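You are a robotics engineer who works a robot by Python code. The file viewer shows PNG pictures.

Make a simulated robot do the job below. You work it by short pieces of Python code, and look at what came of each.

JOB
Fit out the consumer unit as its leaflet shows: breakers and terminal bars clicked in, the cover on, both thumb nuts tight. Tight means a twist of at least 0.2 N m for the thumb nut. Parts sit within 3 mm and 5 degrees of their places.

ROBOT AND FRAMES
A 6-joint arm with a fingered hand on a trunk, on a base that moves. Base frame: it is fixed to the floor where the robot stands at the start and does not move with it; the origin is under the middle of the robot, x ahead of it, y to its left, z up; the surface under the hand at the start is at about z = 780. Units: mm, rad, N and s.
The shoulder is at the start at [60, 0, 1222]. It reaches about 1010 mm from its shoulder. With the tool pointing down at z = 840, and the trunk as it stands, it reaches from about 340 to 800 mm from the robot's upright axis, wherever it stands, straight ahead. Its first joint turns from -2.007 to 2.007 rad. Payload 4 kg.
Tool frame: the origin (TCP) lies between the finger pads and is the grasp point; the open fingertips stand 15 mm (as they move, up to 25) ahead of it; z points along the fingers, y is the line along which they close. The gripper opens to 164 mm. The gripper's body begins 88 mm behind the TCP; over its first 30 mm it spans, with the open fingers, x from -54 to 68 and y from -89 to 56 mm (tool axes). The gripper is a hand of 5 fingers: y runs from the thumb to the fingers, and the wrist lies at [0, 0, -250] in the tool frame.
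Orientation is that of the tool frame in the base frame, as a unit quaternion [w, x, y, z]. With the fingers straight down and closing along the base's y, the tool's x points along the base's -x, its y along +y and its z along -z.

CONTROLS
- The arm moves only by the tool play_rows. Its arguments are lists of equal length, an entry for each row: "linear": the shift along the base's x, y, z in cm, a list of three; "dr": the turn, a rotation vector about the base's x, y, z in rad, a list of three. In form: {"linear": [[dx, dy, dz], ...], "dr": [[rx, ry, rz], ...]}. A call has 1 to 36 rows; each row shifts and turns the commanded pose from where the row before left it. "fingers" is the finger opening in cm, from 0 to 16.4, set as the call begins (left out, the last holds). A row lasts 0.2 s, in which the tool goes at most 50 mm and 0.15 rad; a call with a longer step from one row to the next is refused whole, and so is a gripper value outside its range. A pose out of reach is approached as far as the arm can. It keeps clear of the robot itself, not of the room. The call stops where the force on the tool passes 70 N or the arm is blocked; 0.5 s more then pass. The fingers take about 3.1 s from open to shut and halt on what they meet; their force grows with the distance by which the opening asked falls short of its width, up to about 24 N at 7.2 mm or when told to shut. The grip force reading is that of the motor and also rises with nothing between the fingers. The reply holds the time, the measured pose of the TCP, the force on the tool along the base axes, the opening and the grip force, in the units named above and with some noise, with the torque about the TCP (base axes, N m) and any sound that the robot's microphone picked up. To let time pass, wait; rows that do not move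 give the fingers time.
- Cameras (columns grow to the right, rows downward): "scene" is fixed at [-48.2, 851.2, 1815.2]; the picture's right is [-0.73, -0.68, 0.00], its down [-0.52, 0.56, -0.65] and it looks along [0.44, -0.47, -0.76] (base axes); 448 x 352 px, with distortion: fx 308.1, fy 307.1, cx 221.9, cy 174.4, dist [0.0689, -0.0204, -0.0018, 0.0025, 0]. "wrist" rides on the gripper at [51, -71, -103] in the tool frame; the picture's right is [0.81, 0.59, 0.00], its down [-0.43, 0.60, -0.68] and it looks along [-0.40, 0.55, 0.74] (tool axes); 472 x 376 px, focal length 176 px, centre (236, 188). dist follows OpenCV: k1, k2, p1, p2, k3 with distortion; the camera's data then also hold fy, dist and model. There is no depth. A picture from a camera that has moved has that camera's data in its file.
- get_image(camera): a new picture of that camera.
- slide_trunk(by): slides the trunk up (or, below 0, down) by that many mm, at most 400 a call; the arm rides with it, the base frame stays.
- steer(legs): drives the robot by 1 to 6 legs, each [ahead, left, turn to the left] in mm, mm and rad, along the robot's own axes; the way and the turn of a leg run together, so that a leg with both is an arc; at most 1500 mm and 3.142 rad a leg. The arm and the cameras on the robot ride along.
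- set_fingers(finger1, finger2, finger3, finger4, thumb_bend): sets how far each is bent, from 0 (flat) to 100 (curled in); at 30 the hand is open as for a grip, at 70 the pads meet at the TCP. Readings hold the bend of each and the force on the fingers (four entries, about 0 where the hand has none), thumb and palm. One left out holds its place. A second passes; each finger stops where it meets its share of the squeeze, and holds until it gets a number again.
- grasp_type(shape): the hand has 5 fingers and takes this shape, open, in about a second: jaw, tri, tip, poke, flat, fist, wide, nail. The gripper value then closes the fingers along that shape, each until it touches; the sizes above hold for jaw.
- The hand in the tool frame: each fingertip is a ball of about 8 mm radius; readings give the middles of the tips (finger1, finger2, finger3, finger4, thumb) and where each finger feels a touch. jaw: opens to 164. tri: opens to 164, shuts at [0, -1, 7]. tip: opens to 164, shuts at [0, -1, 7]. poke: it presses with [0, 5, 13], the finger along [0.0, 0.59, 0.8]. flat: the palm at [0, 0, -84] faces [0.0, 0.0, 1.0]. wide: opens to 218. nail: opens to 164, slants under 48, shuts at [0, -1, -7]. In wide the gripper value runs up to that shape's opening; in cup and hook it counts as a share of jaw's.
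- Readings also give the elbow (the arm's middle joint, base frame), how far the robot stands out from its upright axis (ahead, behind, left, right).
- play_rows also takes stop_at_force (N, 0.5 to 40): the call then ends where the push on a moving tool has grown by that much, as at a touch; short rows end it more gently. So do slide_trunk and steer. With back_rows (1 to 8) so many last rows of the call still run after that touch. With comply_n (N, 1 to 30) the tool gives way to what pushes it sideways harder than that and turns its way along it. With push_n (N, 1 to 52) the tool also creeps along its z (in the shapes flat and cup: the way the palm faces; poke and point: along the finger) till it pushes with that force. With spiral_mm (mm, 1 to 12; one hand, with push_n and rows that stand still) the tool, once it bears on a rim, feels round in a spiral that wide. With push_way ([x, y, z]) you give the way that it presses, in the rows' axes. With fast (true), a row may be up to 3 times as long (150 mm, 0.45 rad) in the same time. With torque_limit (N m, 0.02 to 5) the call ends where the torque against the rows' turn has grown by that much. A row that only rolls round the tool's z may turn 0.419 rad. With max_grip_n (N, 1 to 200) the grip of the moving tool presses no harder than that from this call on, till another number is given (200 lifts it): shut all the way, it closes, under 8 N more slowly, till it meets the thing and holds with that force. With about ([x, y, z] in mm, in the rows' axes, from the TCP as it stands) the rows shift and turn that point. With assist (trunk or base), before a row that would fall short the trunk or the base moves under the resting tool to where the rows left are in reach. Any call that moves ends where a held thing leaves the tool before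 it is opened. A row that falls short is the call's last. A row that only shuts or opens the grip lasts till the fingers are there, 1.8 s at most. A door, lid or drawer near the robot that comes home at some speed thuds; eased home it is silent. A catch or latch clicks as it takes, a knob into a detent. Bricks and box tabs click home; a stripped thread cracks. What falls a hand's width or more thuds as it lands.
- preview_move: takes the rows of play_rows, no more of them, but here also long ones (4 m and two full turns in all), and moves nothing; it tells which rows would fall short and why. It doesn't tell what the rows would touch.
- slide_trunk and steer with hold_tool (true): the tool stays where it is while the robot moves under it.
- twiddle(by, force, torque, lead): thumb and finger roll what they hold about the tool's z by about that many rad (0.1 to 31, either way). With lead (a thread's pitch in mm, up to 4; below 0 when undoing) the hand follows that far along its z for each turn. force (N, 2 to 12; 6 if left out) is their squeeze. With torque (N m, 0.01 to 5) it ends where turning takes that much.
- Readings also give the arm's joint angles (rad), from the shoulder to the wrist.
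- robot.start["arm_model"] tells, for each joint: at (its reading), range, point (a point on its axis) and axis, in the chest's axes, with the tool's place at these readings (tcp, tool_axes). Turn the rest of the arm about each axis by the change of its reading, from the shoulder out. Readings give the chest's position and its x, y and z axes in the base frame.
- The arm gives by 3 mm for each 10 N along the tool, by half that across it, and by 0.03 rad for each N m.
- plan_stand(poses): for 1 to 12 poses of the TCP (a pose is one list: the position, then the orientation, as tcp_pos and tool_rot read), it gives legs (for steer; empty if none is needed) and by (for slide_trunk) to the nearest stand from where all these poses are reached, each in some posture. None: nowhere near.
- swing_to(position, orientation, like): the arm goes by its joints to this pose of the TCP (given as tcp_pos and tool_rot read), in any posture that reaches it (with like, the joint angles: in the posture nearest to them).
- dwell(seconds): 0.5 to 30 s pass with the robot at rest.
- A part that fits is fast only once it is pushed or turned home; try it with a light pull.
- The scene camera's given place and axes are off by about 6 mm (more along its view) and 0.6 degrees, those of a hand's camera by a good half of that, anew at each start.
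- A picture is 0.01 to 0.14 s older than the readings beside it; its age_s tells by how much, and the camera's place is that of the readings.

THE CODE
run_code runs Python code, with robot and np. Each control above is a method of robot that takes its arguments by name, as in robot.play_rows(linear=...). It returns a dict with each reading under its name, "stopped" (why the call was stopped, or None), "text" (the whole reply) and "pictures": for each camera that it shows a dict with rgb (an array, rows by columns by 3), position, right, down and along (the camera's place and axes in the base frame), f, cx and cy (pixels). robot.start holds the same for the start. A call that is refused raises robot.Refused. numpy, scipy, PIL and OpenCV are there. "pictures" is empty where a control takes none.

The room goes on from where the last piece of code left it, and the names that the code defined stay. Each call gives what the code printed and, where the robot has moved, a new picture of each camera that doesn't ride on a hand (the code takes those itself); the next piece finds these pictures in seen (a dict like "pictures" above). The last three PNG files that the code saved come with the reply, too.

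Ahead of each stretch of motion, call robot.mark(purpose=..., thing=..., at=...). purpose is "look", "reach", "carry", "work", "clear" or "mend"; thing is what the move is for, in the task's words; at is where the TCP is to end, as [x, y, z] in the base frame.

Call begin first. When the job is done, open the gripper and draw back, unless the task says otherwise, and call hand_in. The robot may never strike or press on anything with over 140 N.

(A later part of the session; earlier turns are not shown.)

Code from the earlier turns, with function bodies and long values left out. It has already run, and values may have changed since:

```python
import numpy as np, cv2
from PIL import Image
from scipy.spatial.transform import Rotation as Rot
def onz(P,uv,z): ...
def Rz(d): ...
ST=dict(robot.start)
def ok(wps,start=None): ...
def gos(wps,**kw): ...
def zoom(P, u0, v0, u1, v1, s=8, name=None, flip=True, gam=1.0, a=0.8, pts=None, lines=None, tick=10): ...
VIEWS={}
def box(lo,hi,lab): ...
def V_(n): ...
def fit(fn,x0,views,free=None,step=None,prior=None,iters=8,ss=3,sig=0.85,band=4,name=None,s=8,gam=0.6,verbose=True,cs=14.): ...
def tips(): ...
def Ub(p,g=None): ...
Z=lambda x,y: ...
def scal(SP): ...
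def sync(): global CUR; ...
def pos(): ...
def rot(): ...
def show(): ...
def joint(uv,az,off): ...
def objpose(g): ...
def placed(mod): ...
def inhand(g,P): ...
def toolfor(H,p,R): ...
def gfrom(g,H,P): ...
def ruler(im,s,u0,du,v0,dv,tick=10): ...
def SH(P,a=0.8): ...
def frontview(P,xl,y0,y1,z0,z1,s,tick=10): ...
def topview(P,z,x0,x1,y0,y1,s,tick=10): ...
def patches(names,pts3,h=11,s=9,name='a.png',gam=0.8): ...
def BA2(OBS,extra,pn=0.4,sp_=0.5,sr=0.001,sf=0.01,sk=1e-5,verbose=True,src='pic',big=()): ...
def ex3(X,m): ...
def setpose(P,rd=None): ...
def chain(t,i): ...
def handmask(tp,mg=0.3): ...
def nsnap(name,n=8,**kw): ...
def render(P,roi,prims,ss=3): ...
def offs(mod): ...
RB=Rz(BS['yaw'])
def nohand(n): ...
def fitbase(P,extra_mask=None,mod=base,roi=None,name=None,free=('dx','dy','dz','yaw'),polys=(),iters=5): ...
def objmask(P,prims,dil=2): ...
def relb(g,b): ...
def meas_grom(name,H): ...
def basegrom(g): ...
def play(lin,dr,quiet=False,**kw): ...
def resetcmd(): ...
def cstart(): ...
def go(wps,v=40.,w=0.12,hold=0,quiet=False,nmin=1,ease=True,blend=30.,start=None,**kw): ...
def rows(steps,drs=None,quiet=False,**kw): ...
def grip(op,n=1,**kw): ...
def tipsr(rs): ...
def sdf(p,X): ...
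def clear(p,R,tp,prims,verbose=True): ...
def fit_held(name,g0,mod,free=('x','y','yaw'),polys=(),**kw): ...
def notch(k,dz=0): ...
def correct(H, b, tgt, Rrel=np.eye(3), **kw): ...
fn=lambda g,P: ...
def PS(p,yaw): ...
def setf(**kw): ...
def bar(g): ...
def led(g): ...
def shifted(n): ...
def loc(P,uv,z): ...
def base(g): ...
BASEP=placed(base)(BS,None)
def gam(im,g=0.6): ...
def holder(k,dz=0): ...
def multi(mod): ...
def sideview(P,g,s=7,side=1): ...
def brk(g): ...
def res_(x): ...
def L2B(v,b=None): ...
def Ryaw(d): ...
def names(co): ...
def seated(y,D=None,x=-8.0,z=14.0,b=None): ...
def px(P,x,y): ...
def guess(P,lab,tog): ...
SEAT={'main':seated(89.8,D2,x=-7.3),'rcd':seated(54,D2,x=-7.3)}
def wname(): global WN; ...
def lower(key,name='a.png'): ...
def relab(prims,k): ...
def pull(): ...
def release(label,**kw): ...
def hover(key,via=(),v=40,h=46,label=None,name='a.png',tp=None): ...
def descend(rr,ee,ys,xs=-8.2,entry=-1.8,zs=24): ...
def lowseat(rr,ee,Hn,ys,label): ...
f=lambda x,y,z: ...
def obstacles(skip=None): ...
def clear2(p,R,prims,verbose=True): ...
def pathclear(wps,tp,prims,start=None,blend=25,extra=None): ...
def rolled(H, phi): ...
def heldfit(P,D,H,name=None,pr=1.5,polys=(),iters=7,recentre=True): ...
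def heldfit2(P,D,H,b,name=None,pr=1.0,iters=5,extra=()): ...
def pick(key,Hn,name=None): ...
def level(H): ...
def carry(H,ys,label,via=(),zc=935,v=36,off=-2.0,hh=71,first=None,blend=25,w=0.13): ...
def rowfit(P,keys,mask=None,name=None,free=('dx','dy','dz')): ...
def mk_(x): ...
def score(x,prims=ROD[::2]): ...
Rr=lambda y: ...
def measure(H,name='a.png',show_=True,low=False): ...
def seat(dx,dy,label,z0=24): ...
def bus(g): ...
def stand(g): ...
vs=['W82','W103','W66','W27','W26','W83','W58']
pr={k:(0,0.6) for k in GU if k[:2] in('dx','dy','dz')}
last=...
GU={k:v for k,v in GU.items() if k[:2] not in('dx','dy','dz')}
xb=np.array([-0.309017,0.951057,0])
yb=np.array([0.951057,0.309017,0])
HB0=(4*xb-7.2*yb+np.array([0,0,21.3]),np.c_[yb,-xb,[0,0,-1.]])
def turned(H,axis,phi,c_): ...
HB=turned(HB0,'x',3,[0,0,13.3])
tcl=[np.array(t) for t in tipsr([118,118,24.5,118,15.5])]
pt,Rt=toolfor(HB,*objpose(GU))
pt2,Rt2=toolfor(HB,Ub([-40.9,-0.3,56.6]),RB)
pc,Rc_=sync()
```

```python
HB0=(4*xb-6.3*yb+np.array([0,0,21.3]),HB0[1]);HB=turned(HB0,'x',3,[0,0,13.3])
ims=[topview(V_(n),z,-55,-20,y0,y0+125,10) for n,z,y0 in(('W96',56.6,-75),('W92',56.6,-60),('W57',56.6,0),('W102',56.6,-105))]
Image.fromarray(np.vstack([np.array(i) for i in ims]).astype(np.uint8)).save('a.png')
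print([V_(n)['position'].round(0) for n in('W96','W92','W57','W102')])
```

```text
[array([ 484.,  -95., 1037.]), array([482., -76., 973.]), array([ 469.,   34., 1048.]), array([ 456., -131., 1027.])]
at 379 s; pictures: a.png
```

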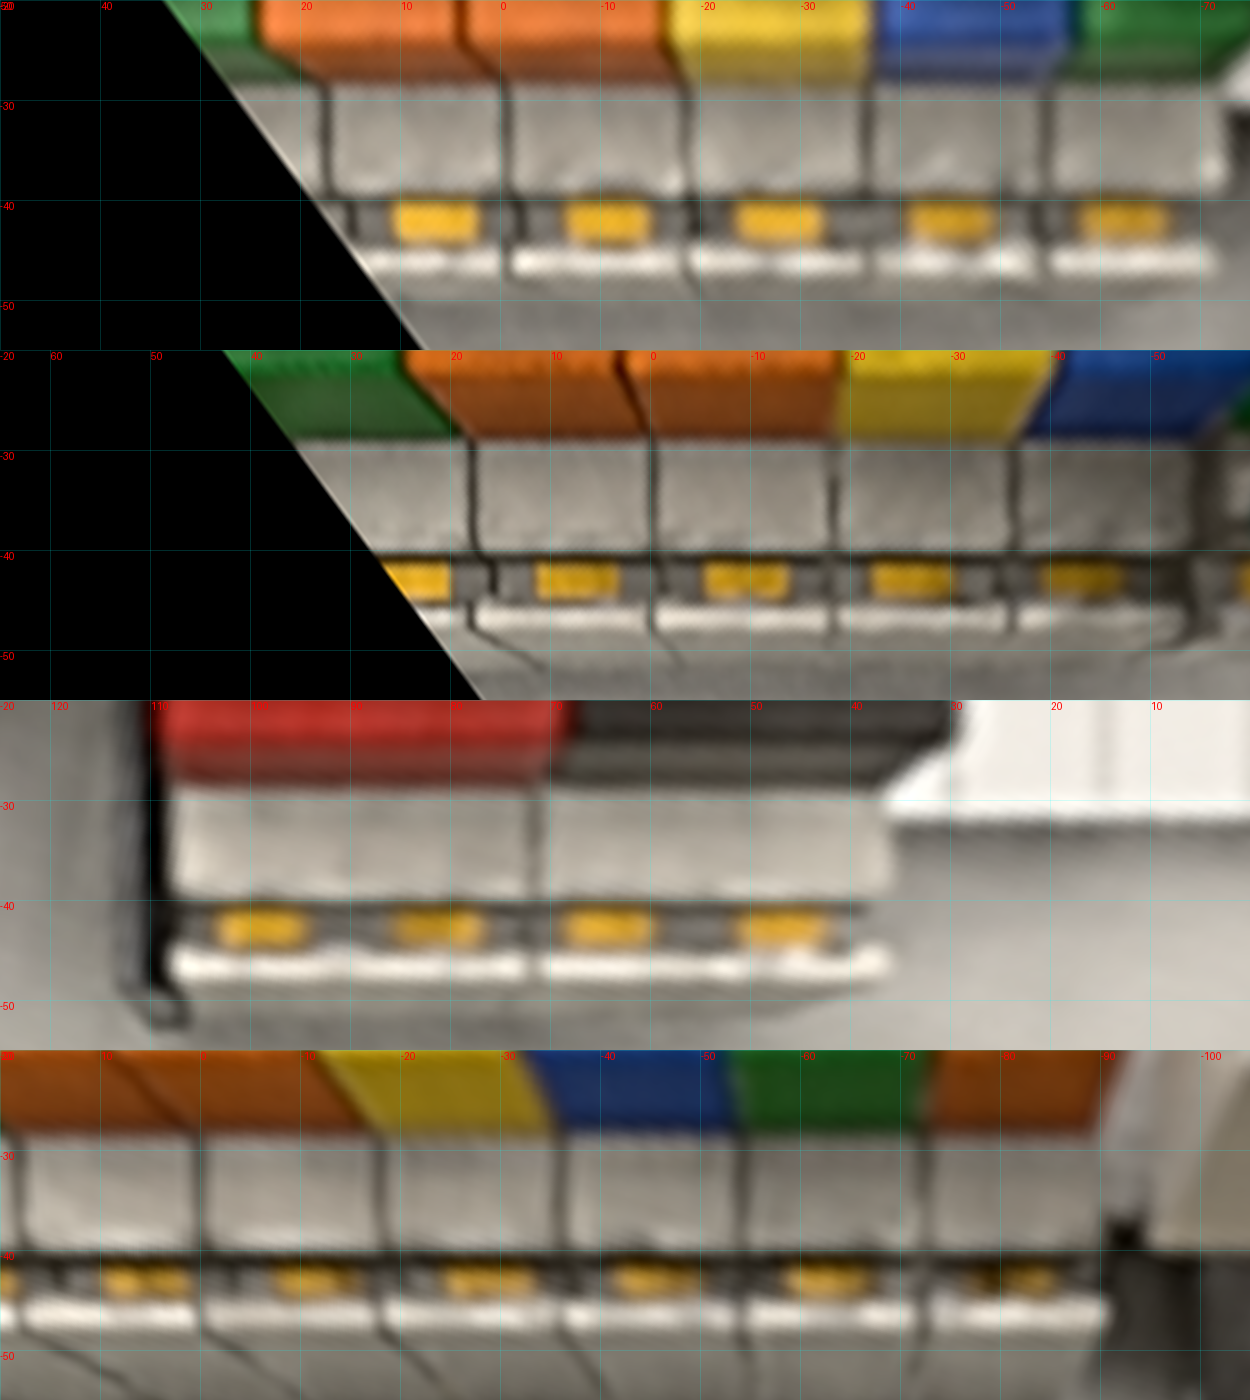

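```python
for k in SEAT: SEAT[k].update(L=82,s0=2.8,s1=8.1)
pc,Rc_=sync();robot.mark(purpose='clear',thing='purple breaker',at=(pc+[0,0,50]).round().tolist())
setf(finger2=0,finger3=55,thumb_bend=59)
pt,Rt=toolfor(HB,*objpose(GU));pc,Rc_=sync()
wps=[(pc+[0,0,52],Rc_),(pt+[0,0,88],Rt),(pt+[0,0,40],Rt)]
c=pathclear(wps,np.array(ST['fingertips']),list(BASEP),blend=22,start=(pc+[0,0,20],Rc_));assert c>8
robot.mark(purpose='reach',thing='comb busbar',at=pt.round().tolist())
gos(wps,v=36,w=0.14,hold=1,blend=22);tips()
P=nsnap(wname())
GU=fit(placed(stand),GU,[(P,None)],free=['x','y','yaw'],step={'yaw':0.2},iters=7,ss=2,name='a.png',gam=1)
```

```text
t 380.5 pos [ 537.9 -149.5  863.6] rd [539.0, -149.3, 862.6] yaw -66.7 z [-0.003 -0.001 -1.   ] F [-0.3, -0.8, 0.3] M [0.03, 0.01, 0.01] open 97.9 grip 0.1  
   > mean force: [0.05, -0.06, -1.62]
tips [[112.7, -36.6, -11.3], [61.1, 83.8, -2.9], [-22.3, 31.5, 7.1], [-111.9, -36.9, -10.7], [0.0, -31.0, 7.5]] bend [2.0, 19.0, 55.0, 0.0, 59.0] ff [0.0, 0.1, 0.1, 0.0, 0.0, 0.0]
worst fingers at [ 529. -186.  914.] f1 111.1(lab6 link0) | f2 96.5(lab14 link0) | f3 28.5(lab14 link0) | f4 111.0(lab14 link1) | th 54.7(lab14 link0)
worst body at [ 538. -149.  886.] {'cam': (np.float64(153.8), 8), 'palm': (np.float64(67.6), 14), 'wrist': (np.float64(136.4), 14)}
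t 384.2 pos [ 481.  -388.1  855.4] rd [480.2, -388.1, 855.1] yaw -155.9 z [-0.004  0.046 -0.999] F [-1.2, 0.0, -0.1] M [0.0, 0.01, -0.05] open 97.8 grip 0.1  
tips [[112.7, -36.6, -11.3], [66.4, 93.3, -9.2], [-22.3, 31.5, 7.1], [-111.9, -36.9, -10.7], [-0.3, -30.7, 5.5]] bend [2.0, 10.0, 55.0, 0.0, 59.0] ff [0.0, 0.0, 0.0, 0.0, 0.0, 0.0]
x=477.20(0.03) y=-390.73(0.04) yaw=6.12(0.02) rms 5.7
at 384 s; pictures: scene, w.png, a.png
```

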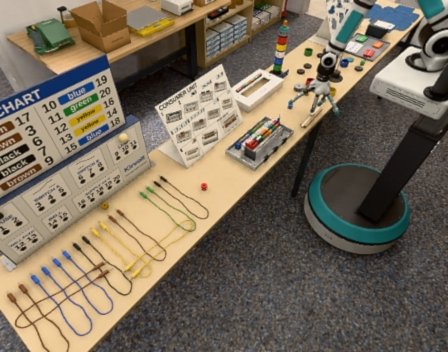

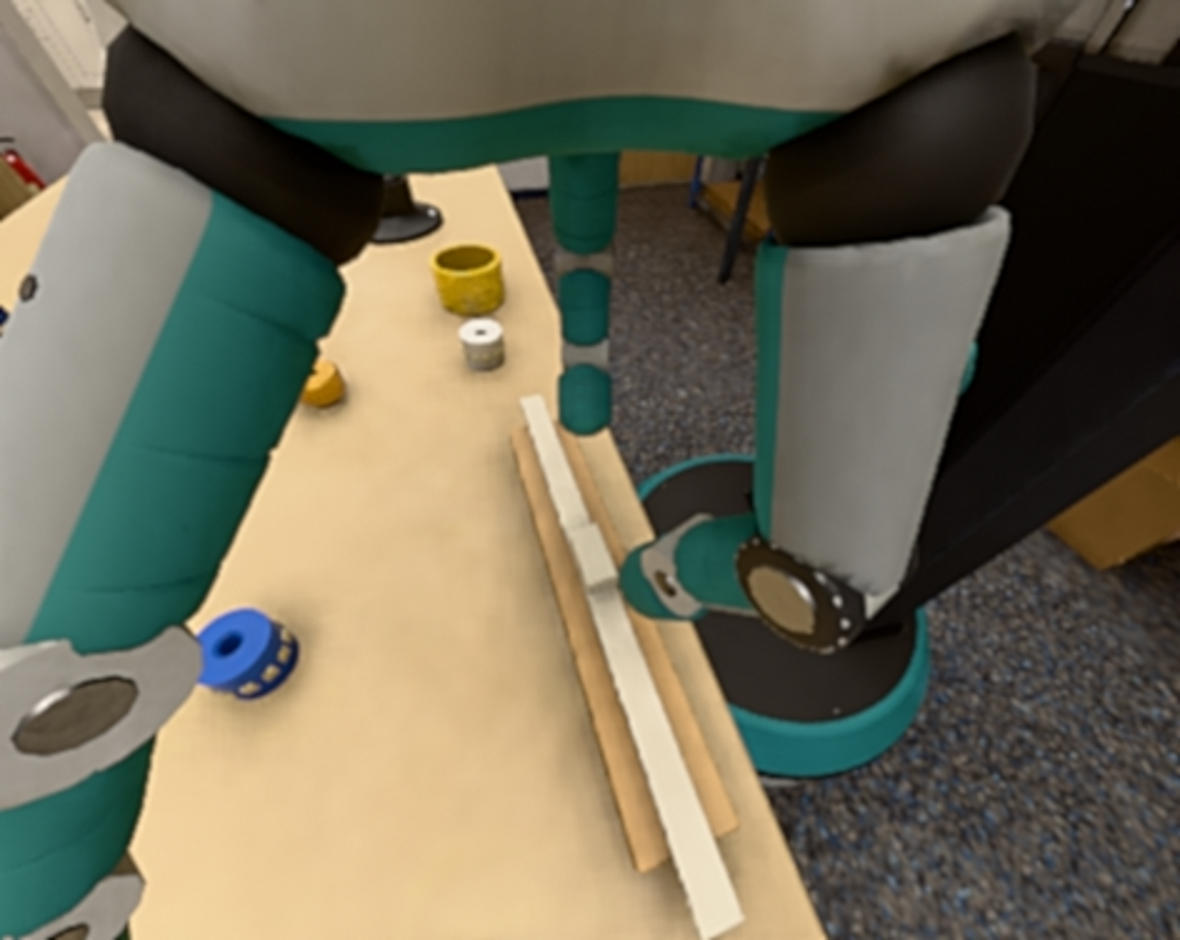

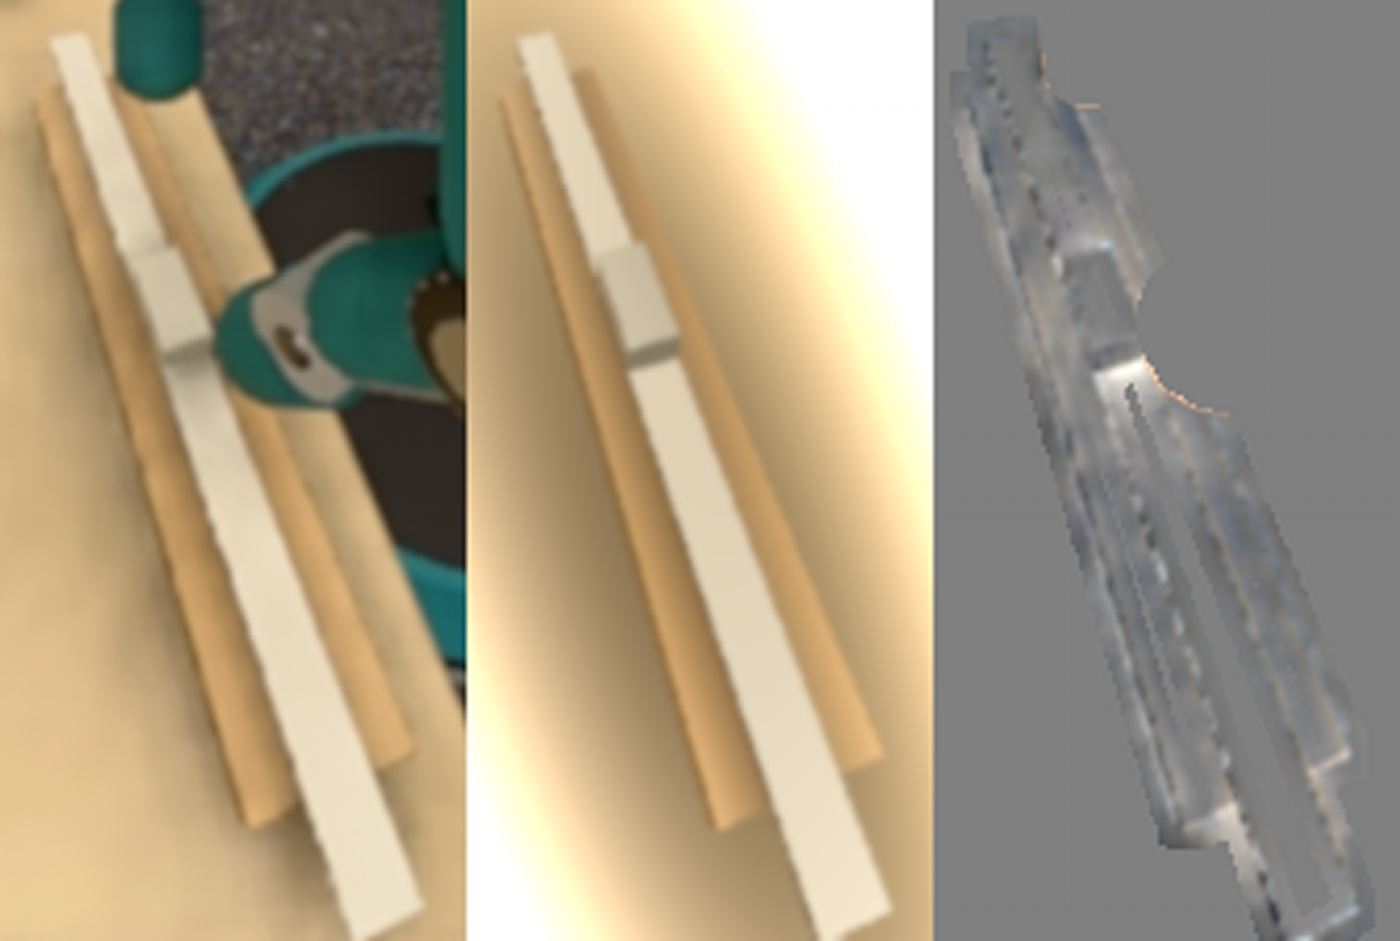

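```python
pt,Rt=toolfor(HB,*objpose(GU))
go([(pt+[0,0,20],Rt),(pt+[0,0,0.3],Rt)],v=10,hold=1)
P=nsnap(wname(),show_=False)
g1=fit(placed(stand),GU,[(P,None)],free=['x','y','z','yaw'],prior={'z':0.5},step={'yaw':0.2},iters=7,ss=2,name='a.png',gam=1)
Hn=inhand(g1,P);print('tool err',(-Hn[1].T@Hn[0]+HB[1].T@HB[0]).round(2),np.degrees(Rot.from_matrix(HB[1].T@Hn[1]).as_rotvec()).round(2));tips()
```

```text
t 385.7 pos [ 484.1 -386.   818.9] rd [484.0, -386.0, 818.6] yaw -155.9 z [-0.006  0.052 -0.999] F [-0.2, 0.0, 0.3] M [-0.03, 0.0, 0.03] open 97.8 grip 0.4  
   > touch: [-, -, [-19.7, 34.2, 15.5], -, -]
x=477.31(0.03) y=-390.77(0.03) z=794.89(0.06) yaw=6.22(0.02) rms 6.9
tool err [0.99 0.43 2.52] [ 0.01 -0.05  0.09]
tips [[112.7, -36.6, -11.3], [66.4, 93.3, -9.2], [-23.5, 32.0, 6.2], [-111.9, -36.9, -10.7], [-0.3, -30.7, 5.5]] bend [2.0, 10.0, 55.0, 0.0, 59.0] ff [0.0, 0.0, 1.1, 0.0, 0.1, 0.1]
at 386 s; pictures: scene, a.png
```

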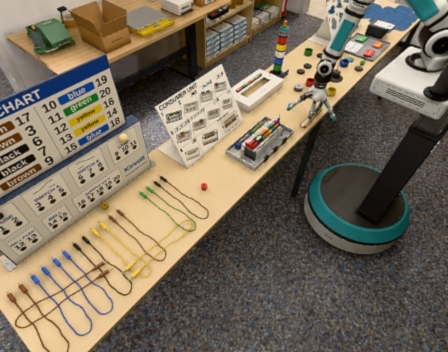

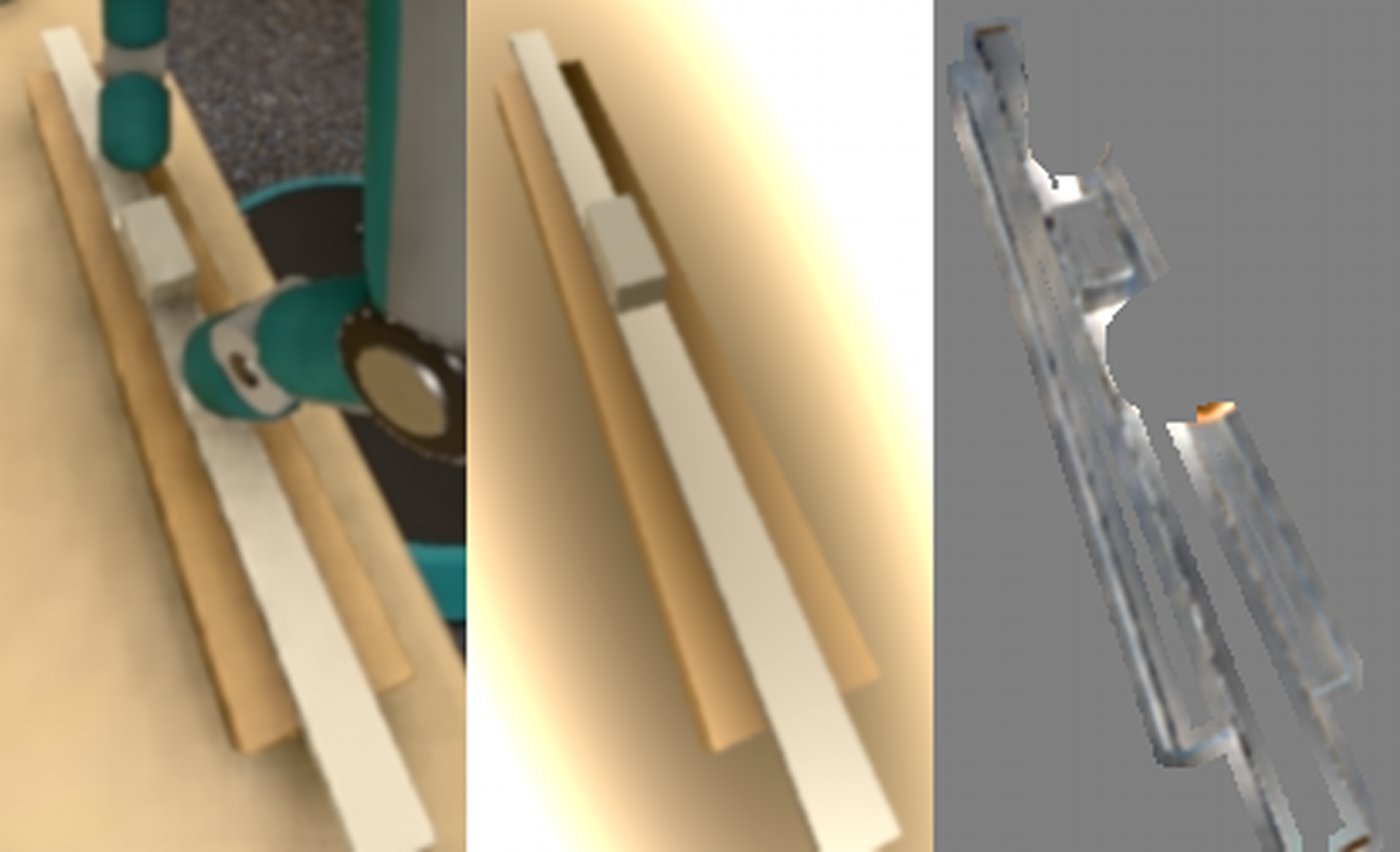

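```python
setf(finger3=92,thumb_bend=92)
P=nsnap(wname(),show_=False)
def fitbus(P,g0,name=None,mod=bus,pr=None,roi=None,iters=8,extra=None):
    f=placed(mod) if extra is None else extra
    return fit(f,g0,[(P,roi)],free=['x','y','z','yaw','rx','ry'],prior=pr or {'z':0.3,'rx':0.5,'ry':0.3},step={'yaw':0.2,'rx':0.3,'ry':2},iters=iters,ss=2,name=name,gam=1)
g2=fitbus(P,g1,'a.png');Hn=inhand(g2,P)
print([(Hn[1].T@(np.array(t)-Hn[0])).round(1) for t in (ST['fingertips'][2],ST['fingertips'][4],ST['touch'][2],ST['touch'][4])])
```

```text
t 387.0 pos [ 484.1 -385.8  819. ] rd [484.0, -385.8, 818.7] yaw -155.8 z [-0.006  0.052 -0.999] F [-0.2, -0.1, 0.4] M [-0.02, 0.0, -0.05] open 101.7 grip 2.7  
   > mean force: [-0.23, -0.02, 0.66]
   > touch: [-, -, [-14.9, 18.1, 5.9], -, [-4.8, -2.8, 8.1]]
tips [[112.7, -36.6, -11.3], [66.4, 93.3, -9.2], [-16.7, 25.3, 3.4], [-111.9, -36.9, -10.7], [-0.5, -3.9, -0.4]] bend [2.0, 10.0, 60.0, 0.0, 67.0] ff [0.0, 0.0, 2.5, 0.1, 2.6, 0.0]
x=478.69(0.04) y=-394.96(0.06) z=794.19(0.09) yaw=6.58(0.03) rx=-1.62(0.08) ry=1.13(0.25) rms 8.4
[array([ -2.2, -21. ,  19.2]), array([ 4.3, 11.3, 25.8]), array([ -2.7, -13.4,  17.3]), array([ 0.7,  9.6, 17.1])]
at 387 s; pictures: scene, a.png
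```

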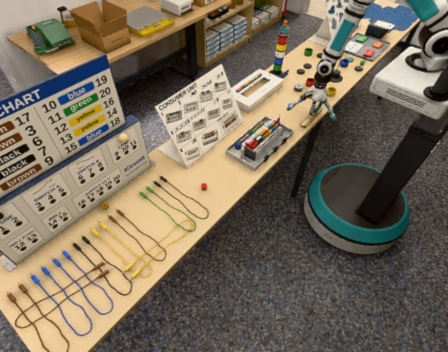

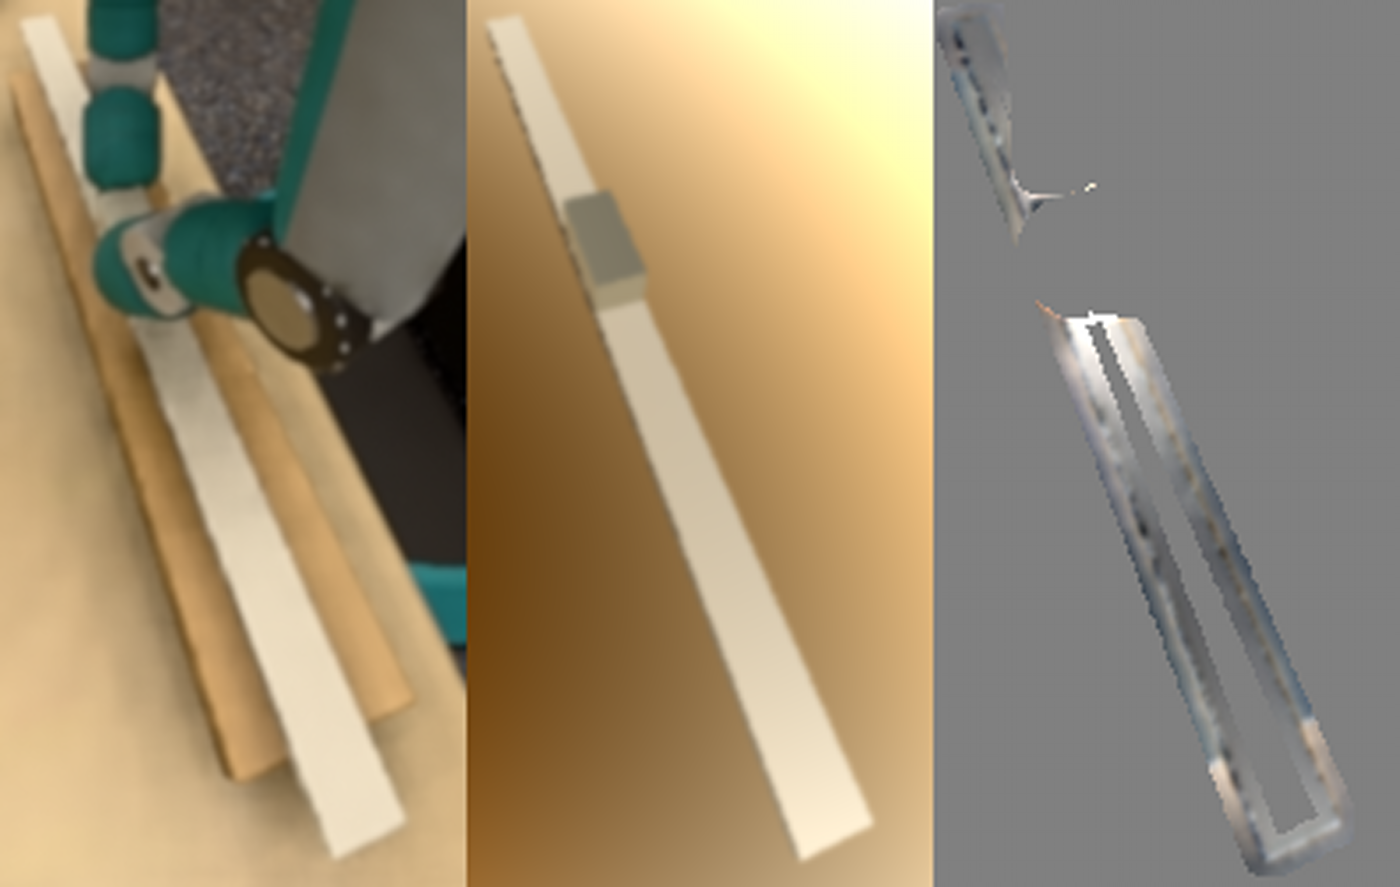

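```python
robot.mark(purpose='mend',thing='comb busbar',at=[484,-389,817])
setf(finger3=57,thumb_bend=59)
P=nsnap(wname(),show_=False)
def stand2(g,P):
    return placed(bus)(g,P)+placed(lambda q: stand(q)[3:])(dict(g1,x=g1['x']+g['sx'],y=g1['y']+g['sy'],z=g['z']),P)
g2=fit(stand2,dict(g1,y=g1['y']-3,sx=0,sy=0),[(P,None)],free=['x','y','z','yaw','sx','sy'],prior={'z':0.5},step={'yaw':0.2},iters=9,ss=2,name='a.png',gam=1)
Hn=inhand(g2,P);print([(Hn[1].T@(np.array(t)-Hn[0])).round(1) for t in (ST['fingertips'][2],ST['fingertips'][4])])
```

```text
t 388.1 pos [ 484.2 -386.   818.7] rd [484.1, -386.0, 818.4] yaw -155.8 z [-0.006  0.052 -0.999] F [0.5, -0.1, 0.1] M [0.02, -0.01, 0.02] open 98.2 grip 0.1  
   > mean force: [-0.2, 0.03, 0.28]
tips [[112.7, -36.6, -11.3], [66.4, 93.3, -9.2], [-21.2, 29.9, 6.1], [-111.9, -36.9, -10.7], [0.2, -27.6, 5.6]] bend [2.0, 10.0, 56.0, 0.0, 60.0] ff [0.1, 0.0, 0.0, 0.0, 0.0, 0.0]
x=479.14(0.04) y=-396.81(0.04) z=794.30(0.07) yaw=5.98(0.03) sx=1.30(0.03) sy=-0.76(0.08) rms 6.4
[array([ -4.6, -24.4,  16.5]), array([-2.2, 36.8, 20.2])]
at 388 s; pictures: scene, a.png
```

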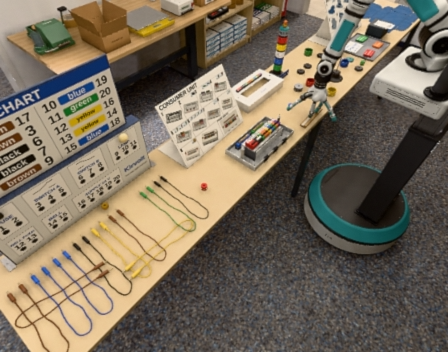

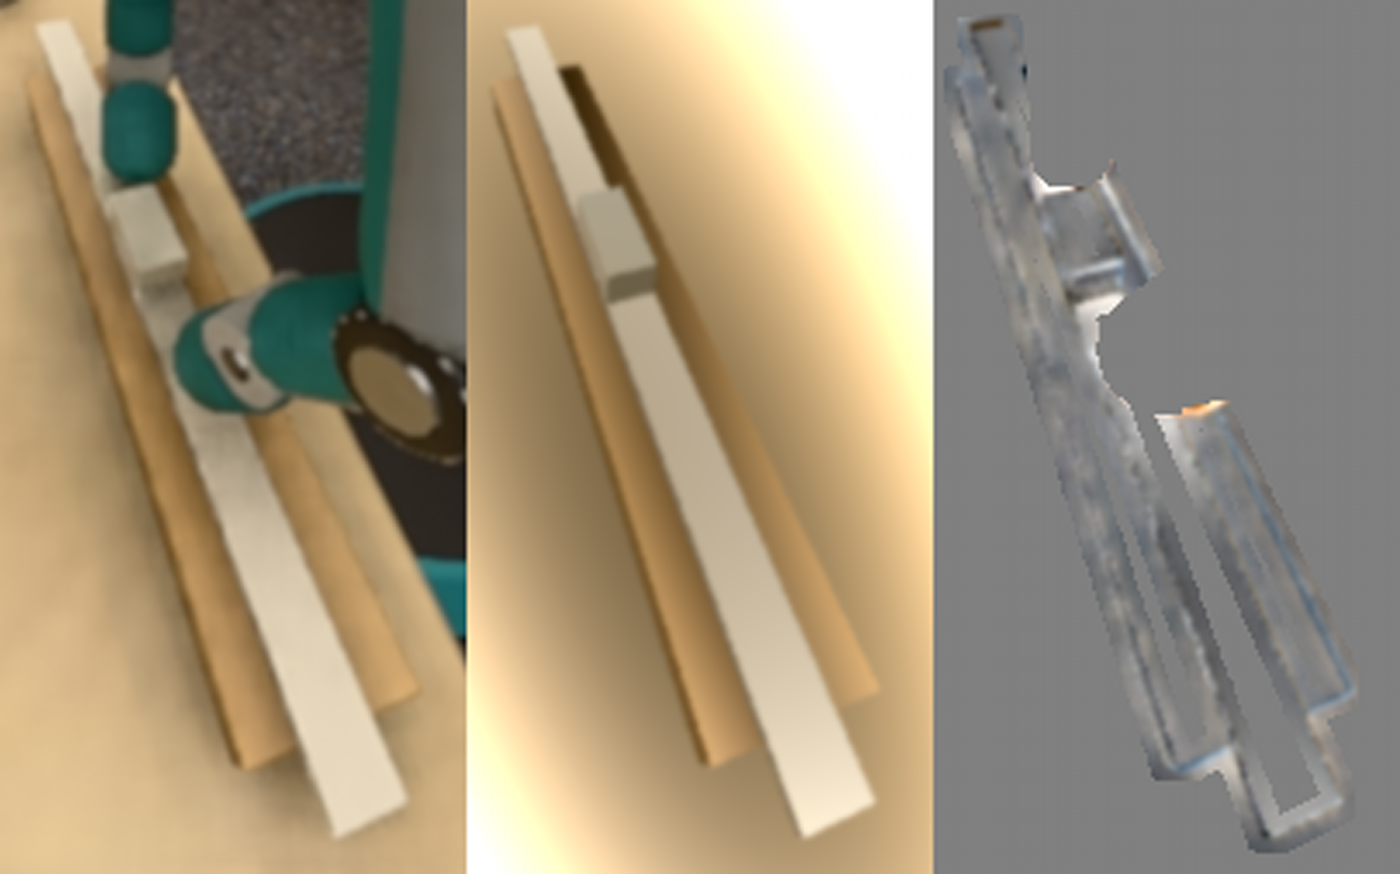

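```python
HB=turned(HB0,'x',-0.8,[0,0,13.3])
g2=dict(g2,x=g2['x']-0.5,y=g2['y']+0.5,z=794.6)
pt,Rt=toolfor(HB,*objpose(g2));print(pt)
go([(pt+[0,0,1.8],Rt)],v=4,w=0.03,nmin=3,ease=False,hold=1);tips()
if max(ST['finger forces'])<1: r=rows([[0,0,-0.8]]*3+[[0,0,0]]*2);tips()
P=nsnap(wname(),show_=False)
g2=fit(stand2,g2,[(P,None)],free=['x','y','z','yaw','sx','sy'],prior={'z':0.5},step={'yaw':0.2},iters=6,ss=2)
Hn=inhand(g2,P);print([(Hn[1].T@(np.array(t)-Hn[0])).round(1) for t in (ST['fingertips'][2],ST['fingertips'][4])],'tool err',(-Hn[1].T@Hn[0]+HB[1].T@HB[0]).round(2))
```

```text
[ 484.47322342 -391.56267202  815.84337137]
t 388.9 pos [ 484.6 -390.2  818.3] rd [485.1, -390.1, 818.4] yaw -155.9 z [ 0.007 -0.012 -1.   ] F [-0.4, 0.7, 0.1] M [0.03, -0.01, -0.03] open 98.2 grip 0.0  
tips [[112.7, -36.6, -11.3], [66.4, 93.3, -9.2], [-20.8, 30.2, 6.2], [-111.9, -36.9, -10.7], [-0.2, -30.3, 6.2]] bend [2.0, 10.0, 56.0, 0.0, 59.0] ff [0.0, 0.0, 0.0, 0.0, 0.0, 0.1]
t 390.4 pos [ 485.  -390.7  816.6] rd [484.8, -390.6, 816.2] yaw -156.0 z [ 0.006 -0.009 -1.   ] F [-0.6, -1.1, 3.4] M [0.06, 0.02, 0.01] open 98.2 grip 1.6  
   > mean force: [-0.37, -0.28, 2.91]
   > touch: [-, -, -, -, [1.2, -31.5, 15.9]]
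tips [[112.7, -36.6, -11.3], [66.4, 93.3, -9.2], [-20.8, 30.2, 6.2], [-111.9, -36.9, -10.7], [-0.6, -29.7, 6.9]] bend [2.0, 10.0, 56.0, 0.0, 59.0] ff [0.1, 0.0, 0.0, 0.1, 3.1, 0.0]
x=479.33(0.04) y=-395.95(0.09) z=795.20(0.08) yaw=5.83(0.03) sx=1.50(0.03) sy=-0.38(0.06) rms 6.5
[array([ -4.1, -30.6,  15.4]), array([-3.6, 32.6, 14.2])] tool err [-0.12  0.54  0.13]
at 390 s; pictures: scene
```

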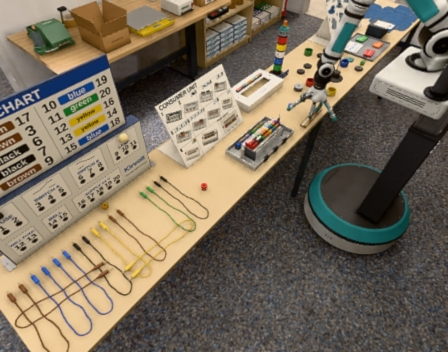

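```python
a=Rz(6)@np.array([np.radians(1.1),0,0])
r=rows([[0,0,-0.3]]*2+[[0,0,0]]*3,[a/2]*2+[[0,0,0]]*3,push_n=4,push_way=[0,0,-1]);tips()
```

```text
t 391.9 pos [ 484.9 -391.1  816.3] rd [485.3, -391.1, 815.9] yaw -156.0 z [-0.001  0.004 -1.   ] F [-0.2, 0.3, 3.9] M [-0.1, 0.02, 0.03] open 98.3 grip 2.6  
   > mean force: [0.15, -0.58, 3.7]
   > touch: [-, -, [-18.2, 31.3, 15.7], -, [0.4, -30.4, 16.2]]
tips [[112.7, -36.6, -11.3], [66.4, 93.3, -9.2], [-22.2, 29.3, 6.7], [-111.9, -36.9, -10.7], [-0.4, -28.4, 6.4]] bend [2.0, 10.0, 56.0, 0.0, 60.0] ff [0.0, 0.0, 3.8, 0.0, 0.5, 0.1]
at 392 s; pictures: scene
```

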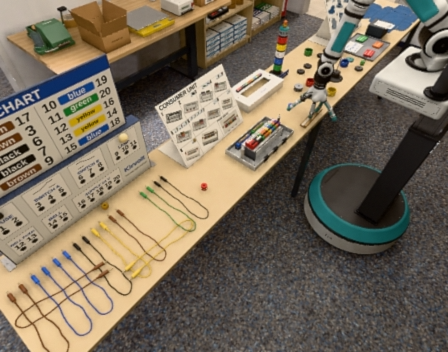

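```python
setf(finger3=84,thumb_bend=82)
P=nsnap(wname(),show_=False)
g3=fitbus(P,g2,'a.png',extra=stand2);Hn=inhand(g3,P)
print([(Hn[1].T@(np.array(t)-Hn[0])).round(1) for t in (ST['fingertips'][2],ST['fingertips'][4],ST['touch'][2] or [0,0,0],ST['touch'][4] or [0,0,0])])
```

```text
t 393.2 pos [ 484.5 -390.9  815.8] rd [485.0, -391.3, 816.2] yaw -156.1 z [ 0.     0.005 -1.   ] F [-2.5, 1.7, 3.7] M [-0.12, 0.02, 0.04] open 101.0 grip 5.8  
   > mean force: [-0.13, -0.3, 3.81]
   > touch: [-, -, [-16.9, 23.8, 13.1], -, [-1.6, -1.6, 5.5]]
tips [[112.7, -36.6, -11.3], [66.4, 93.3, -9.2], [-18.5, 26.5, 6.2], [-111.9, -36.9, -10.7], [-0.2, -6.3, 3.9]] bend [2.0, 10.0, 59.0, 0.0, 68.0] ff [0.1, 0.0, 6.2, 0.0, 4.7, 0.0]
x=481.01(0.04) y=-400.47(0.04) z=793.88(0.08) yaw=5.48(0.03) rx=-1.21(0.08) ry=-0.09(0.25) rms 7.2
[array([ -4.7, -22.1,  15.1]), array([ 2.3, 14.7, 18.3]), array([ -4.1, -18.9,   8.3]), array([ 2.4,  9.9, 16.6])]
at 393 s; pictures: scene, a.png
```

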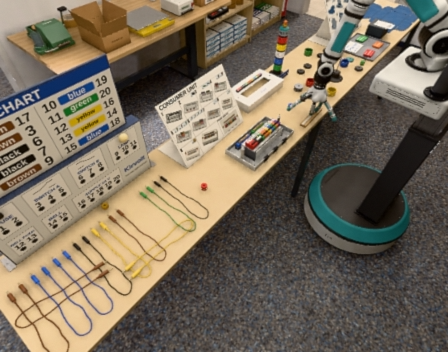

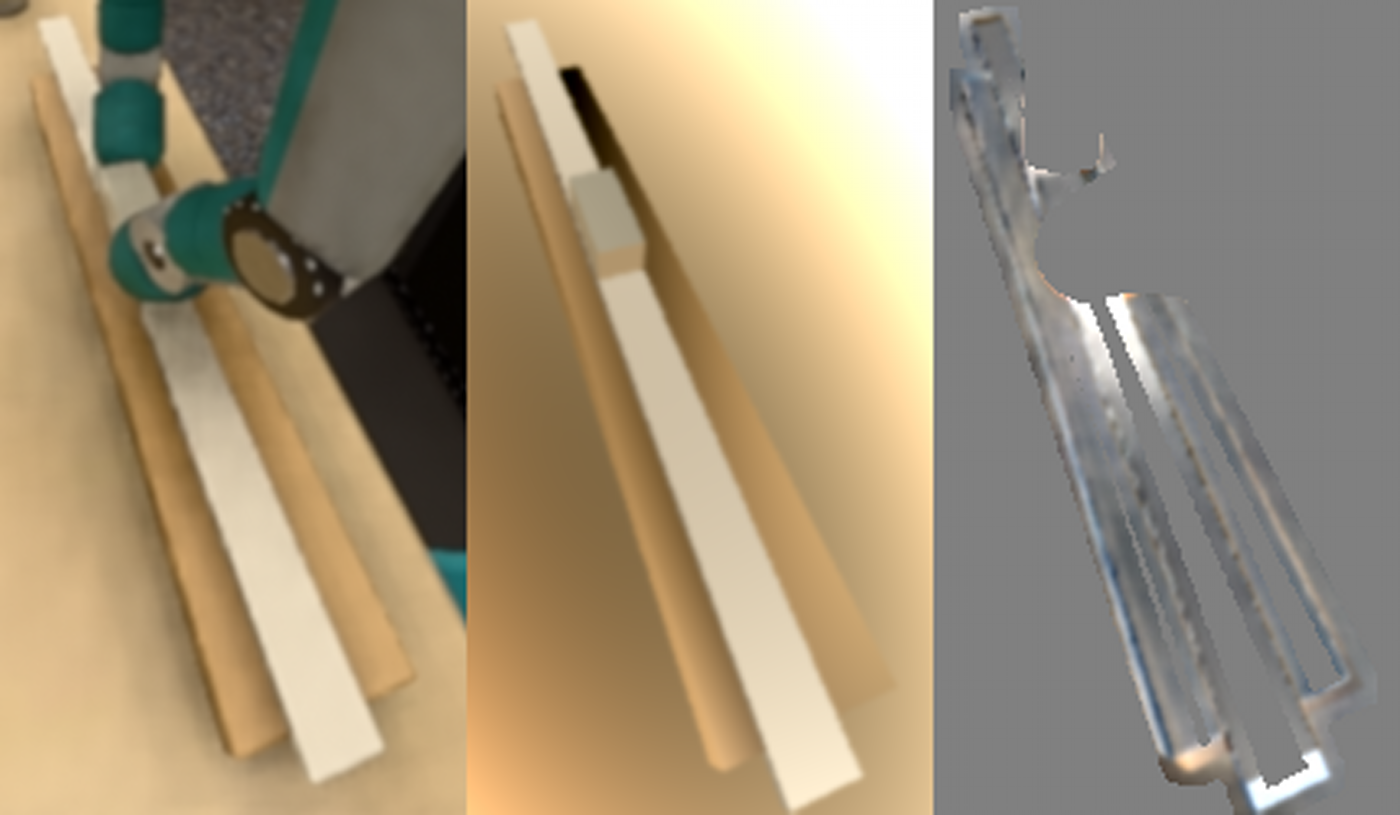

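```python
setf(finger3=57,thumb_bend=60)
P=nsnap(wname(),show_=False)
e1=onz(P,(0,0),799)
g3=None
for y0 in(-400,-403,-406):
    t=fit(stand2,dict(g2,y=y0,x=g2['x']+(g2['y']-y0)*0.105),[(P,None)],free=['x','y','z','yaw','sx','sy'],prior={'z':(795.2,0.15)},step={'yaw':0.2},iters=8,ss=2,name='a.png' if y0==-403 else None,gam=1)
    if y0==-403: g3=t
Hn=inhand(g3,P);print([(Hn[1].T@(np.array(t)-Hn[0])).round(1) for t in (ST['fingertips'][2],ST['fingertips'][4])],'tool err',(-Hn[1].T@Hn[0]+HB[1].T@HB[0]).round(2))
```

```text
t 394.5 pos [ 483.6 -392.1  817. ] rd [484.0, -392.2, 817.1] yaw -156.1 z [-0.003  0.004 -1.   ] F [-0.5, -1.5, 5.2] M [-0.15, 0.02, 0.01] open 98.3 grip 2.5  
   > mean force: [0.01, 0.21, 3.05]
   > touch: [-, -, [-17.5, 28.8, 16.4], -, -]
tips [[112.7, -36.6, -11.3], [66.4, 93.3, -9.2], [-19.8, 29.0, 6.7], [-111.9, -36.9, -10.7], [0.4, -20.5, 3.6]] bend [2.0, 10.0, 57.0, 0.0, 62.0] ff [0.0, 0.1, 4.6, 0.0, 0.1, 0.1]
x=480.69(0.04) y=-404.13(0.04) z=795.22(0.06) yaw=5.04(0.03) sx=1.66(0.04) sy=-2.55(0.08) rms 6.8
x=480.63(0.04) y=-404.96(0.03) z=795.07(0.07) yaw=4.97(0.03) sx=1.51(0.05) sy=-1.57(0.09) rms 6.7
x=480.81(0.04) y=-405.03(0.03) z=795.18(0.07) yaw=5.09(0.03) sx=1.38(0.05) sy=-0.55(0.10) rms 6.7
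[array([ -5.2, -21.3,  15.1]), array([-2.2, 32.1, 18.4])] tool err [-2.19  8.44  0.67]
at 395 s; pictures: scene, a.png
```

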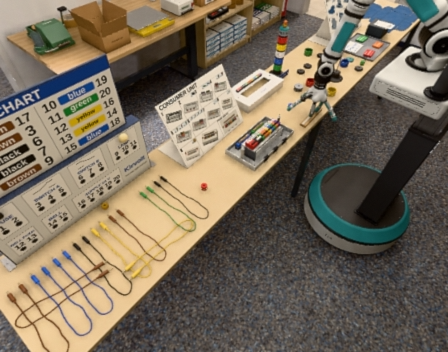

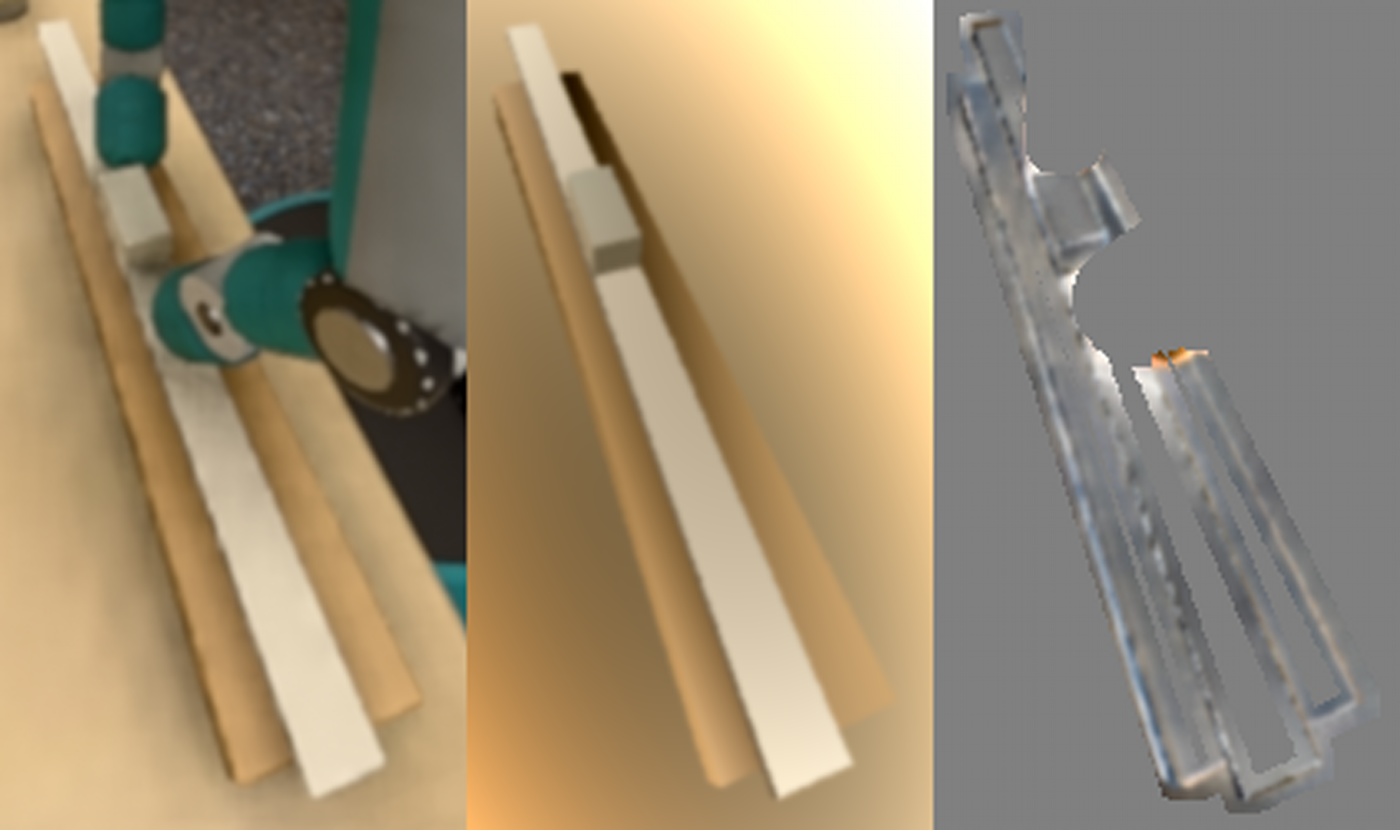

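```python
Rb_=Rz(5)
a=Rb_@np.array([np.radians(-0.6),0,np.radians(-1.0)])
r=rows([[0,0,2.0],Rb_@np.array([1.1,-5.4,0]),Rb_@np.array([1.1,-5.4,0]),[0,0,-0.5],[0,0,0],[0,0,0]],[[0,0,0],a/2,a/2]+[[0,0,0]]*3);tips()
setf(finger3=62,thumb_bend=62)
P=nsnap(wname(),show_=False)
g3=fit(stand2,g3,[(P,None)],free=['x','y','z','yaw','sx','sy'],prior={'z':(795.2,0.15)},step={'yaw':0.2},iters=8,ss=2,name='a.png',gam=1)
Hn=inhand(g3,P);print([(Hn[1].T@(np.array(t)-Hn[0])).round(1) for t in (ST['fingertips'][2],ST['fingertips'][4])],'tool err',(-Hn[1].T@Hn[0]+HB[1].T@HB[0]).round(2))
```

```text
t 396.2 pos [ 487.9 -400.8  816.6] rd [487.7, -400.6, 817.2] yaw -156.9 z [ 0.004 -0.003 -1.   ] F [0.6, -0.4, 0.7] M [-0.02, 0.0, -0.01] open 98.3 grip 0.4  
   > mean force: [0.02, -0.51, 1.17]
   > touch: [-, -, [-19.1, 30.1, 15.8], -, -]
tips [[112.7, -36.6, -11.3], [66.4, 93.3, -9.2], [-22.3, 29.1, 6.2], [-111.9, -36.9, -10.7], [0.1, -26.7, 5.8]] bend [2.0, 10.0, 56.0, 0.0, 60.0] ff [0.1, 0.0, 0.9, 0.0, 0.1, 0.1]
t 397.5 pos [ 487.5 -401.1  816.7] rd [487.5, -400.9, 817.5] yaw -156.9 z [ 0.004 -0.004 -1.   ] F [0.6, -1.6, 2.4] M [-0.06, 0.02, -0.02] open 98.3 grip 1.2  
   > mean force: [-0.19, -0.73, 2.19]
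   > touch: [-, -, [-12.6, 18.0, 15.1], -, -]
tips [[112.7, -36.6, -11.3], [66.4, 93.3, -9.2], [-15.4, 17.8, 6.2], [-111.9, -36.9, -10.7], [0.1, -25.2, 5.7]] bend [2.0, 10.0, 62.0, 0.0, 61.0] ff [0.0, 0.0, 2.8, 0.0, 0.1, 0.1]
x=480.54(0.05) y=-404.51(0.13) z=795.01(0.07) yaw=4.86(0.03) sx=1.93(0.04) sy=-0.38(0.20) rms 6.9
[array([ -1.8, -19. ,  15.6]), array([-0.5, 26.7, 15.9])] tool err [ 0.95 -1.33  0.46]
at 398 s; pictures: scene, a.png
```

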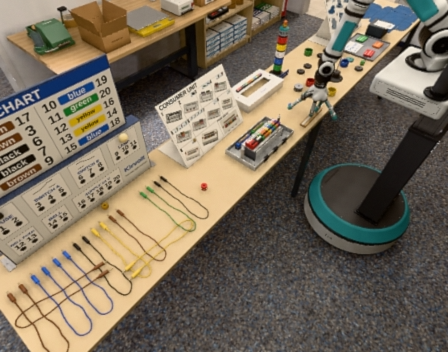

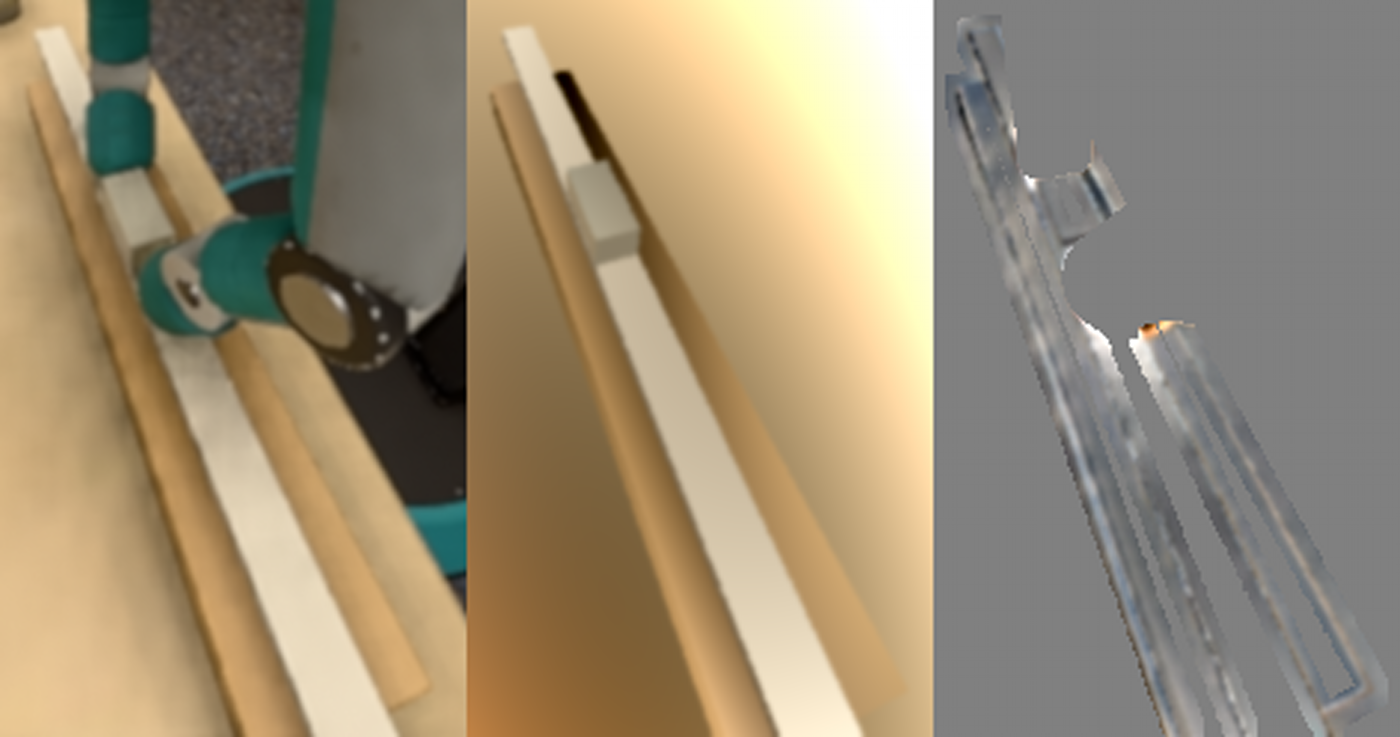

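```python
setf(finger3=82,thumb_bend=82)
P=nsnap(wname(),show_=False)
zoom(P,190,100,290,230,s=7,name='b.png',gam=1)
g4=fit(stand2,dict(g3,y=g3['y']+1),[(P,None)],free=['x','y','z','yaw','sx','sy'],prior={'z':(795.2,0.15)},step={'yaw':0.2},iters=8,ss=2,name='a.png',gam=1)
Hn=inhand(g4,P);print([(Hn[1].T@(np.array(t)-Hn[0])).round(1) for t in (ST['fingertips'][2],ST['fingertips'][4],ST['touch'][2] or [0,0,0],ST['touch'][4] or [0,0,0])])
```

```text
t 398.9 pos [ 488.  -400.7  818.7] rd [489.1, -400.6, 818.5] yaw -156.8 z [ 0.003  0.    -1.   ] F [-1.9, 2.0, 7.1] M [0.12, 0.11, 0.07] open 99.6 grip 10.2  
   > mean force: [-0.95, 0.26, 3.01]
   > touch: [-, -, [-9.2, 8.3, 8.7], -, [-1.3, -18.2, 12.9]]
tips [[112.7, -36.6, -11.3], [66.4, 93.3, -9.2], [-8.4, 12.7, 2.3], [-111.9, -36.9, -10.7], [-0.5, -20.7, 8.9]] bend [2.0, 10.0, 68.0, 0.0, 66.0] ff [0.0, 0.0, 6.0, 0.1, 13.0, 0.0]
x=481.75(0.05) y=-405.13(0.13) z=794.66(0.08) yaw=5.05(0.03) sx=2.85(0.04) sy=-1.71(0.15) rms 7.0
[array([  2.6, -10.9,  21.7]), array([-0.3, 23.4, 15.1]), array([ 0.5, -6.9, 15.3]), array([-0.2, 20.7, 11.1])]
at 399 s; pictures: scene, b.png, a.png
```

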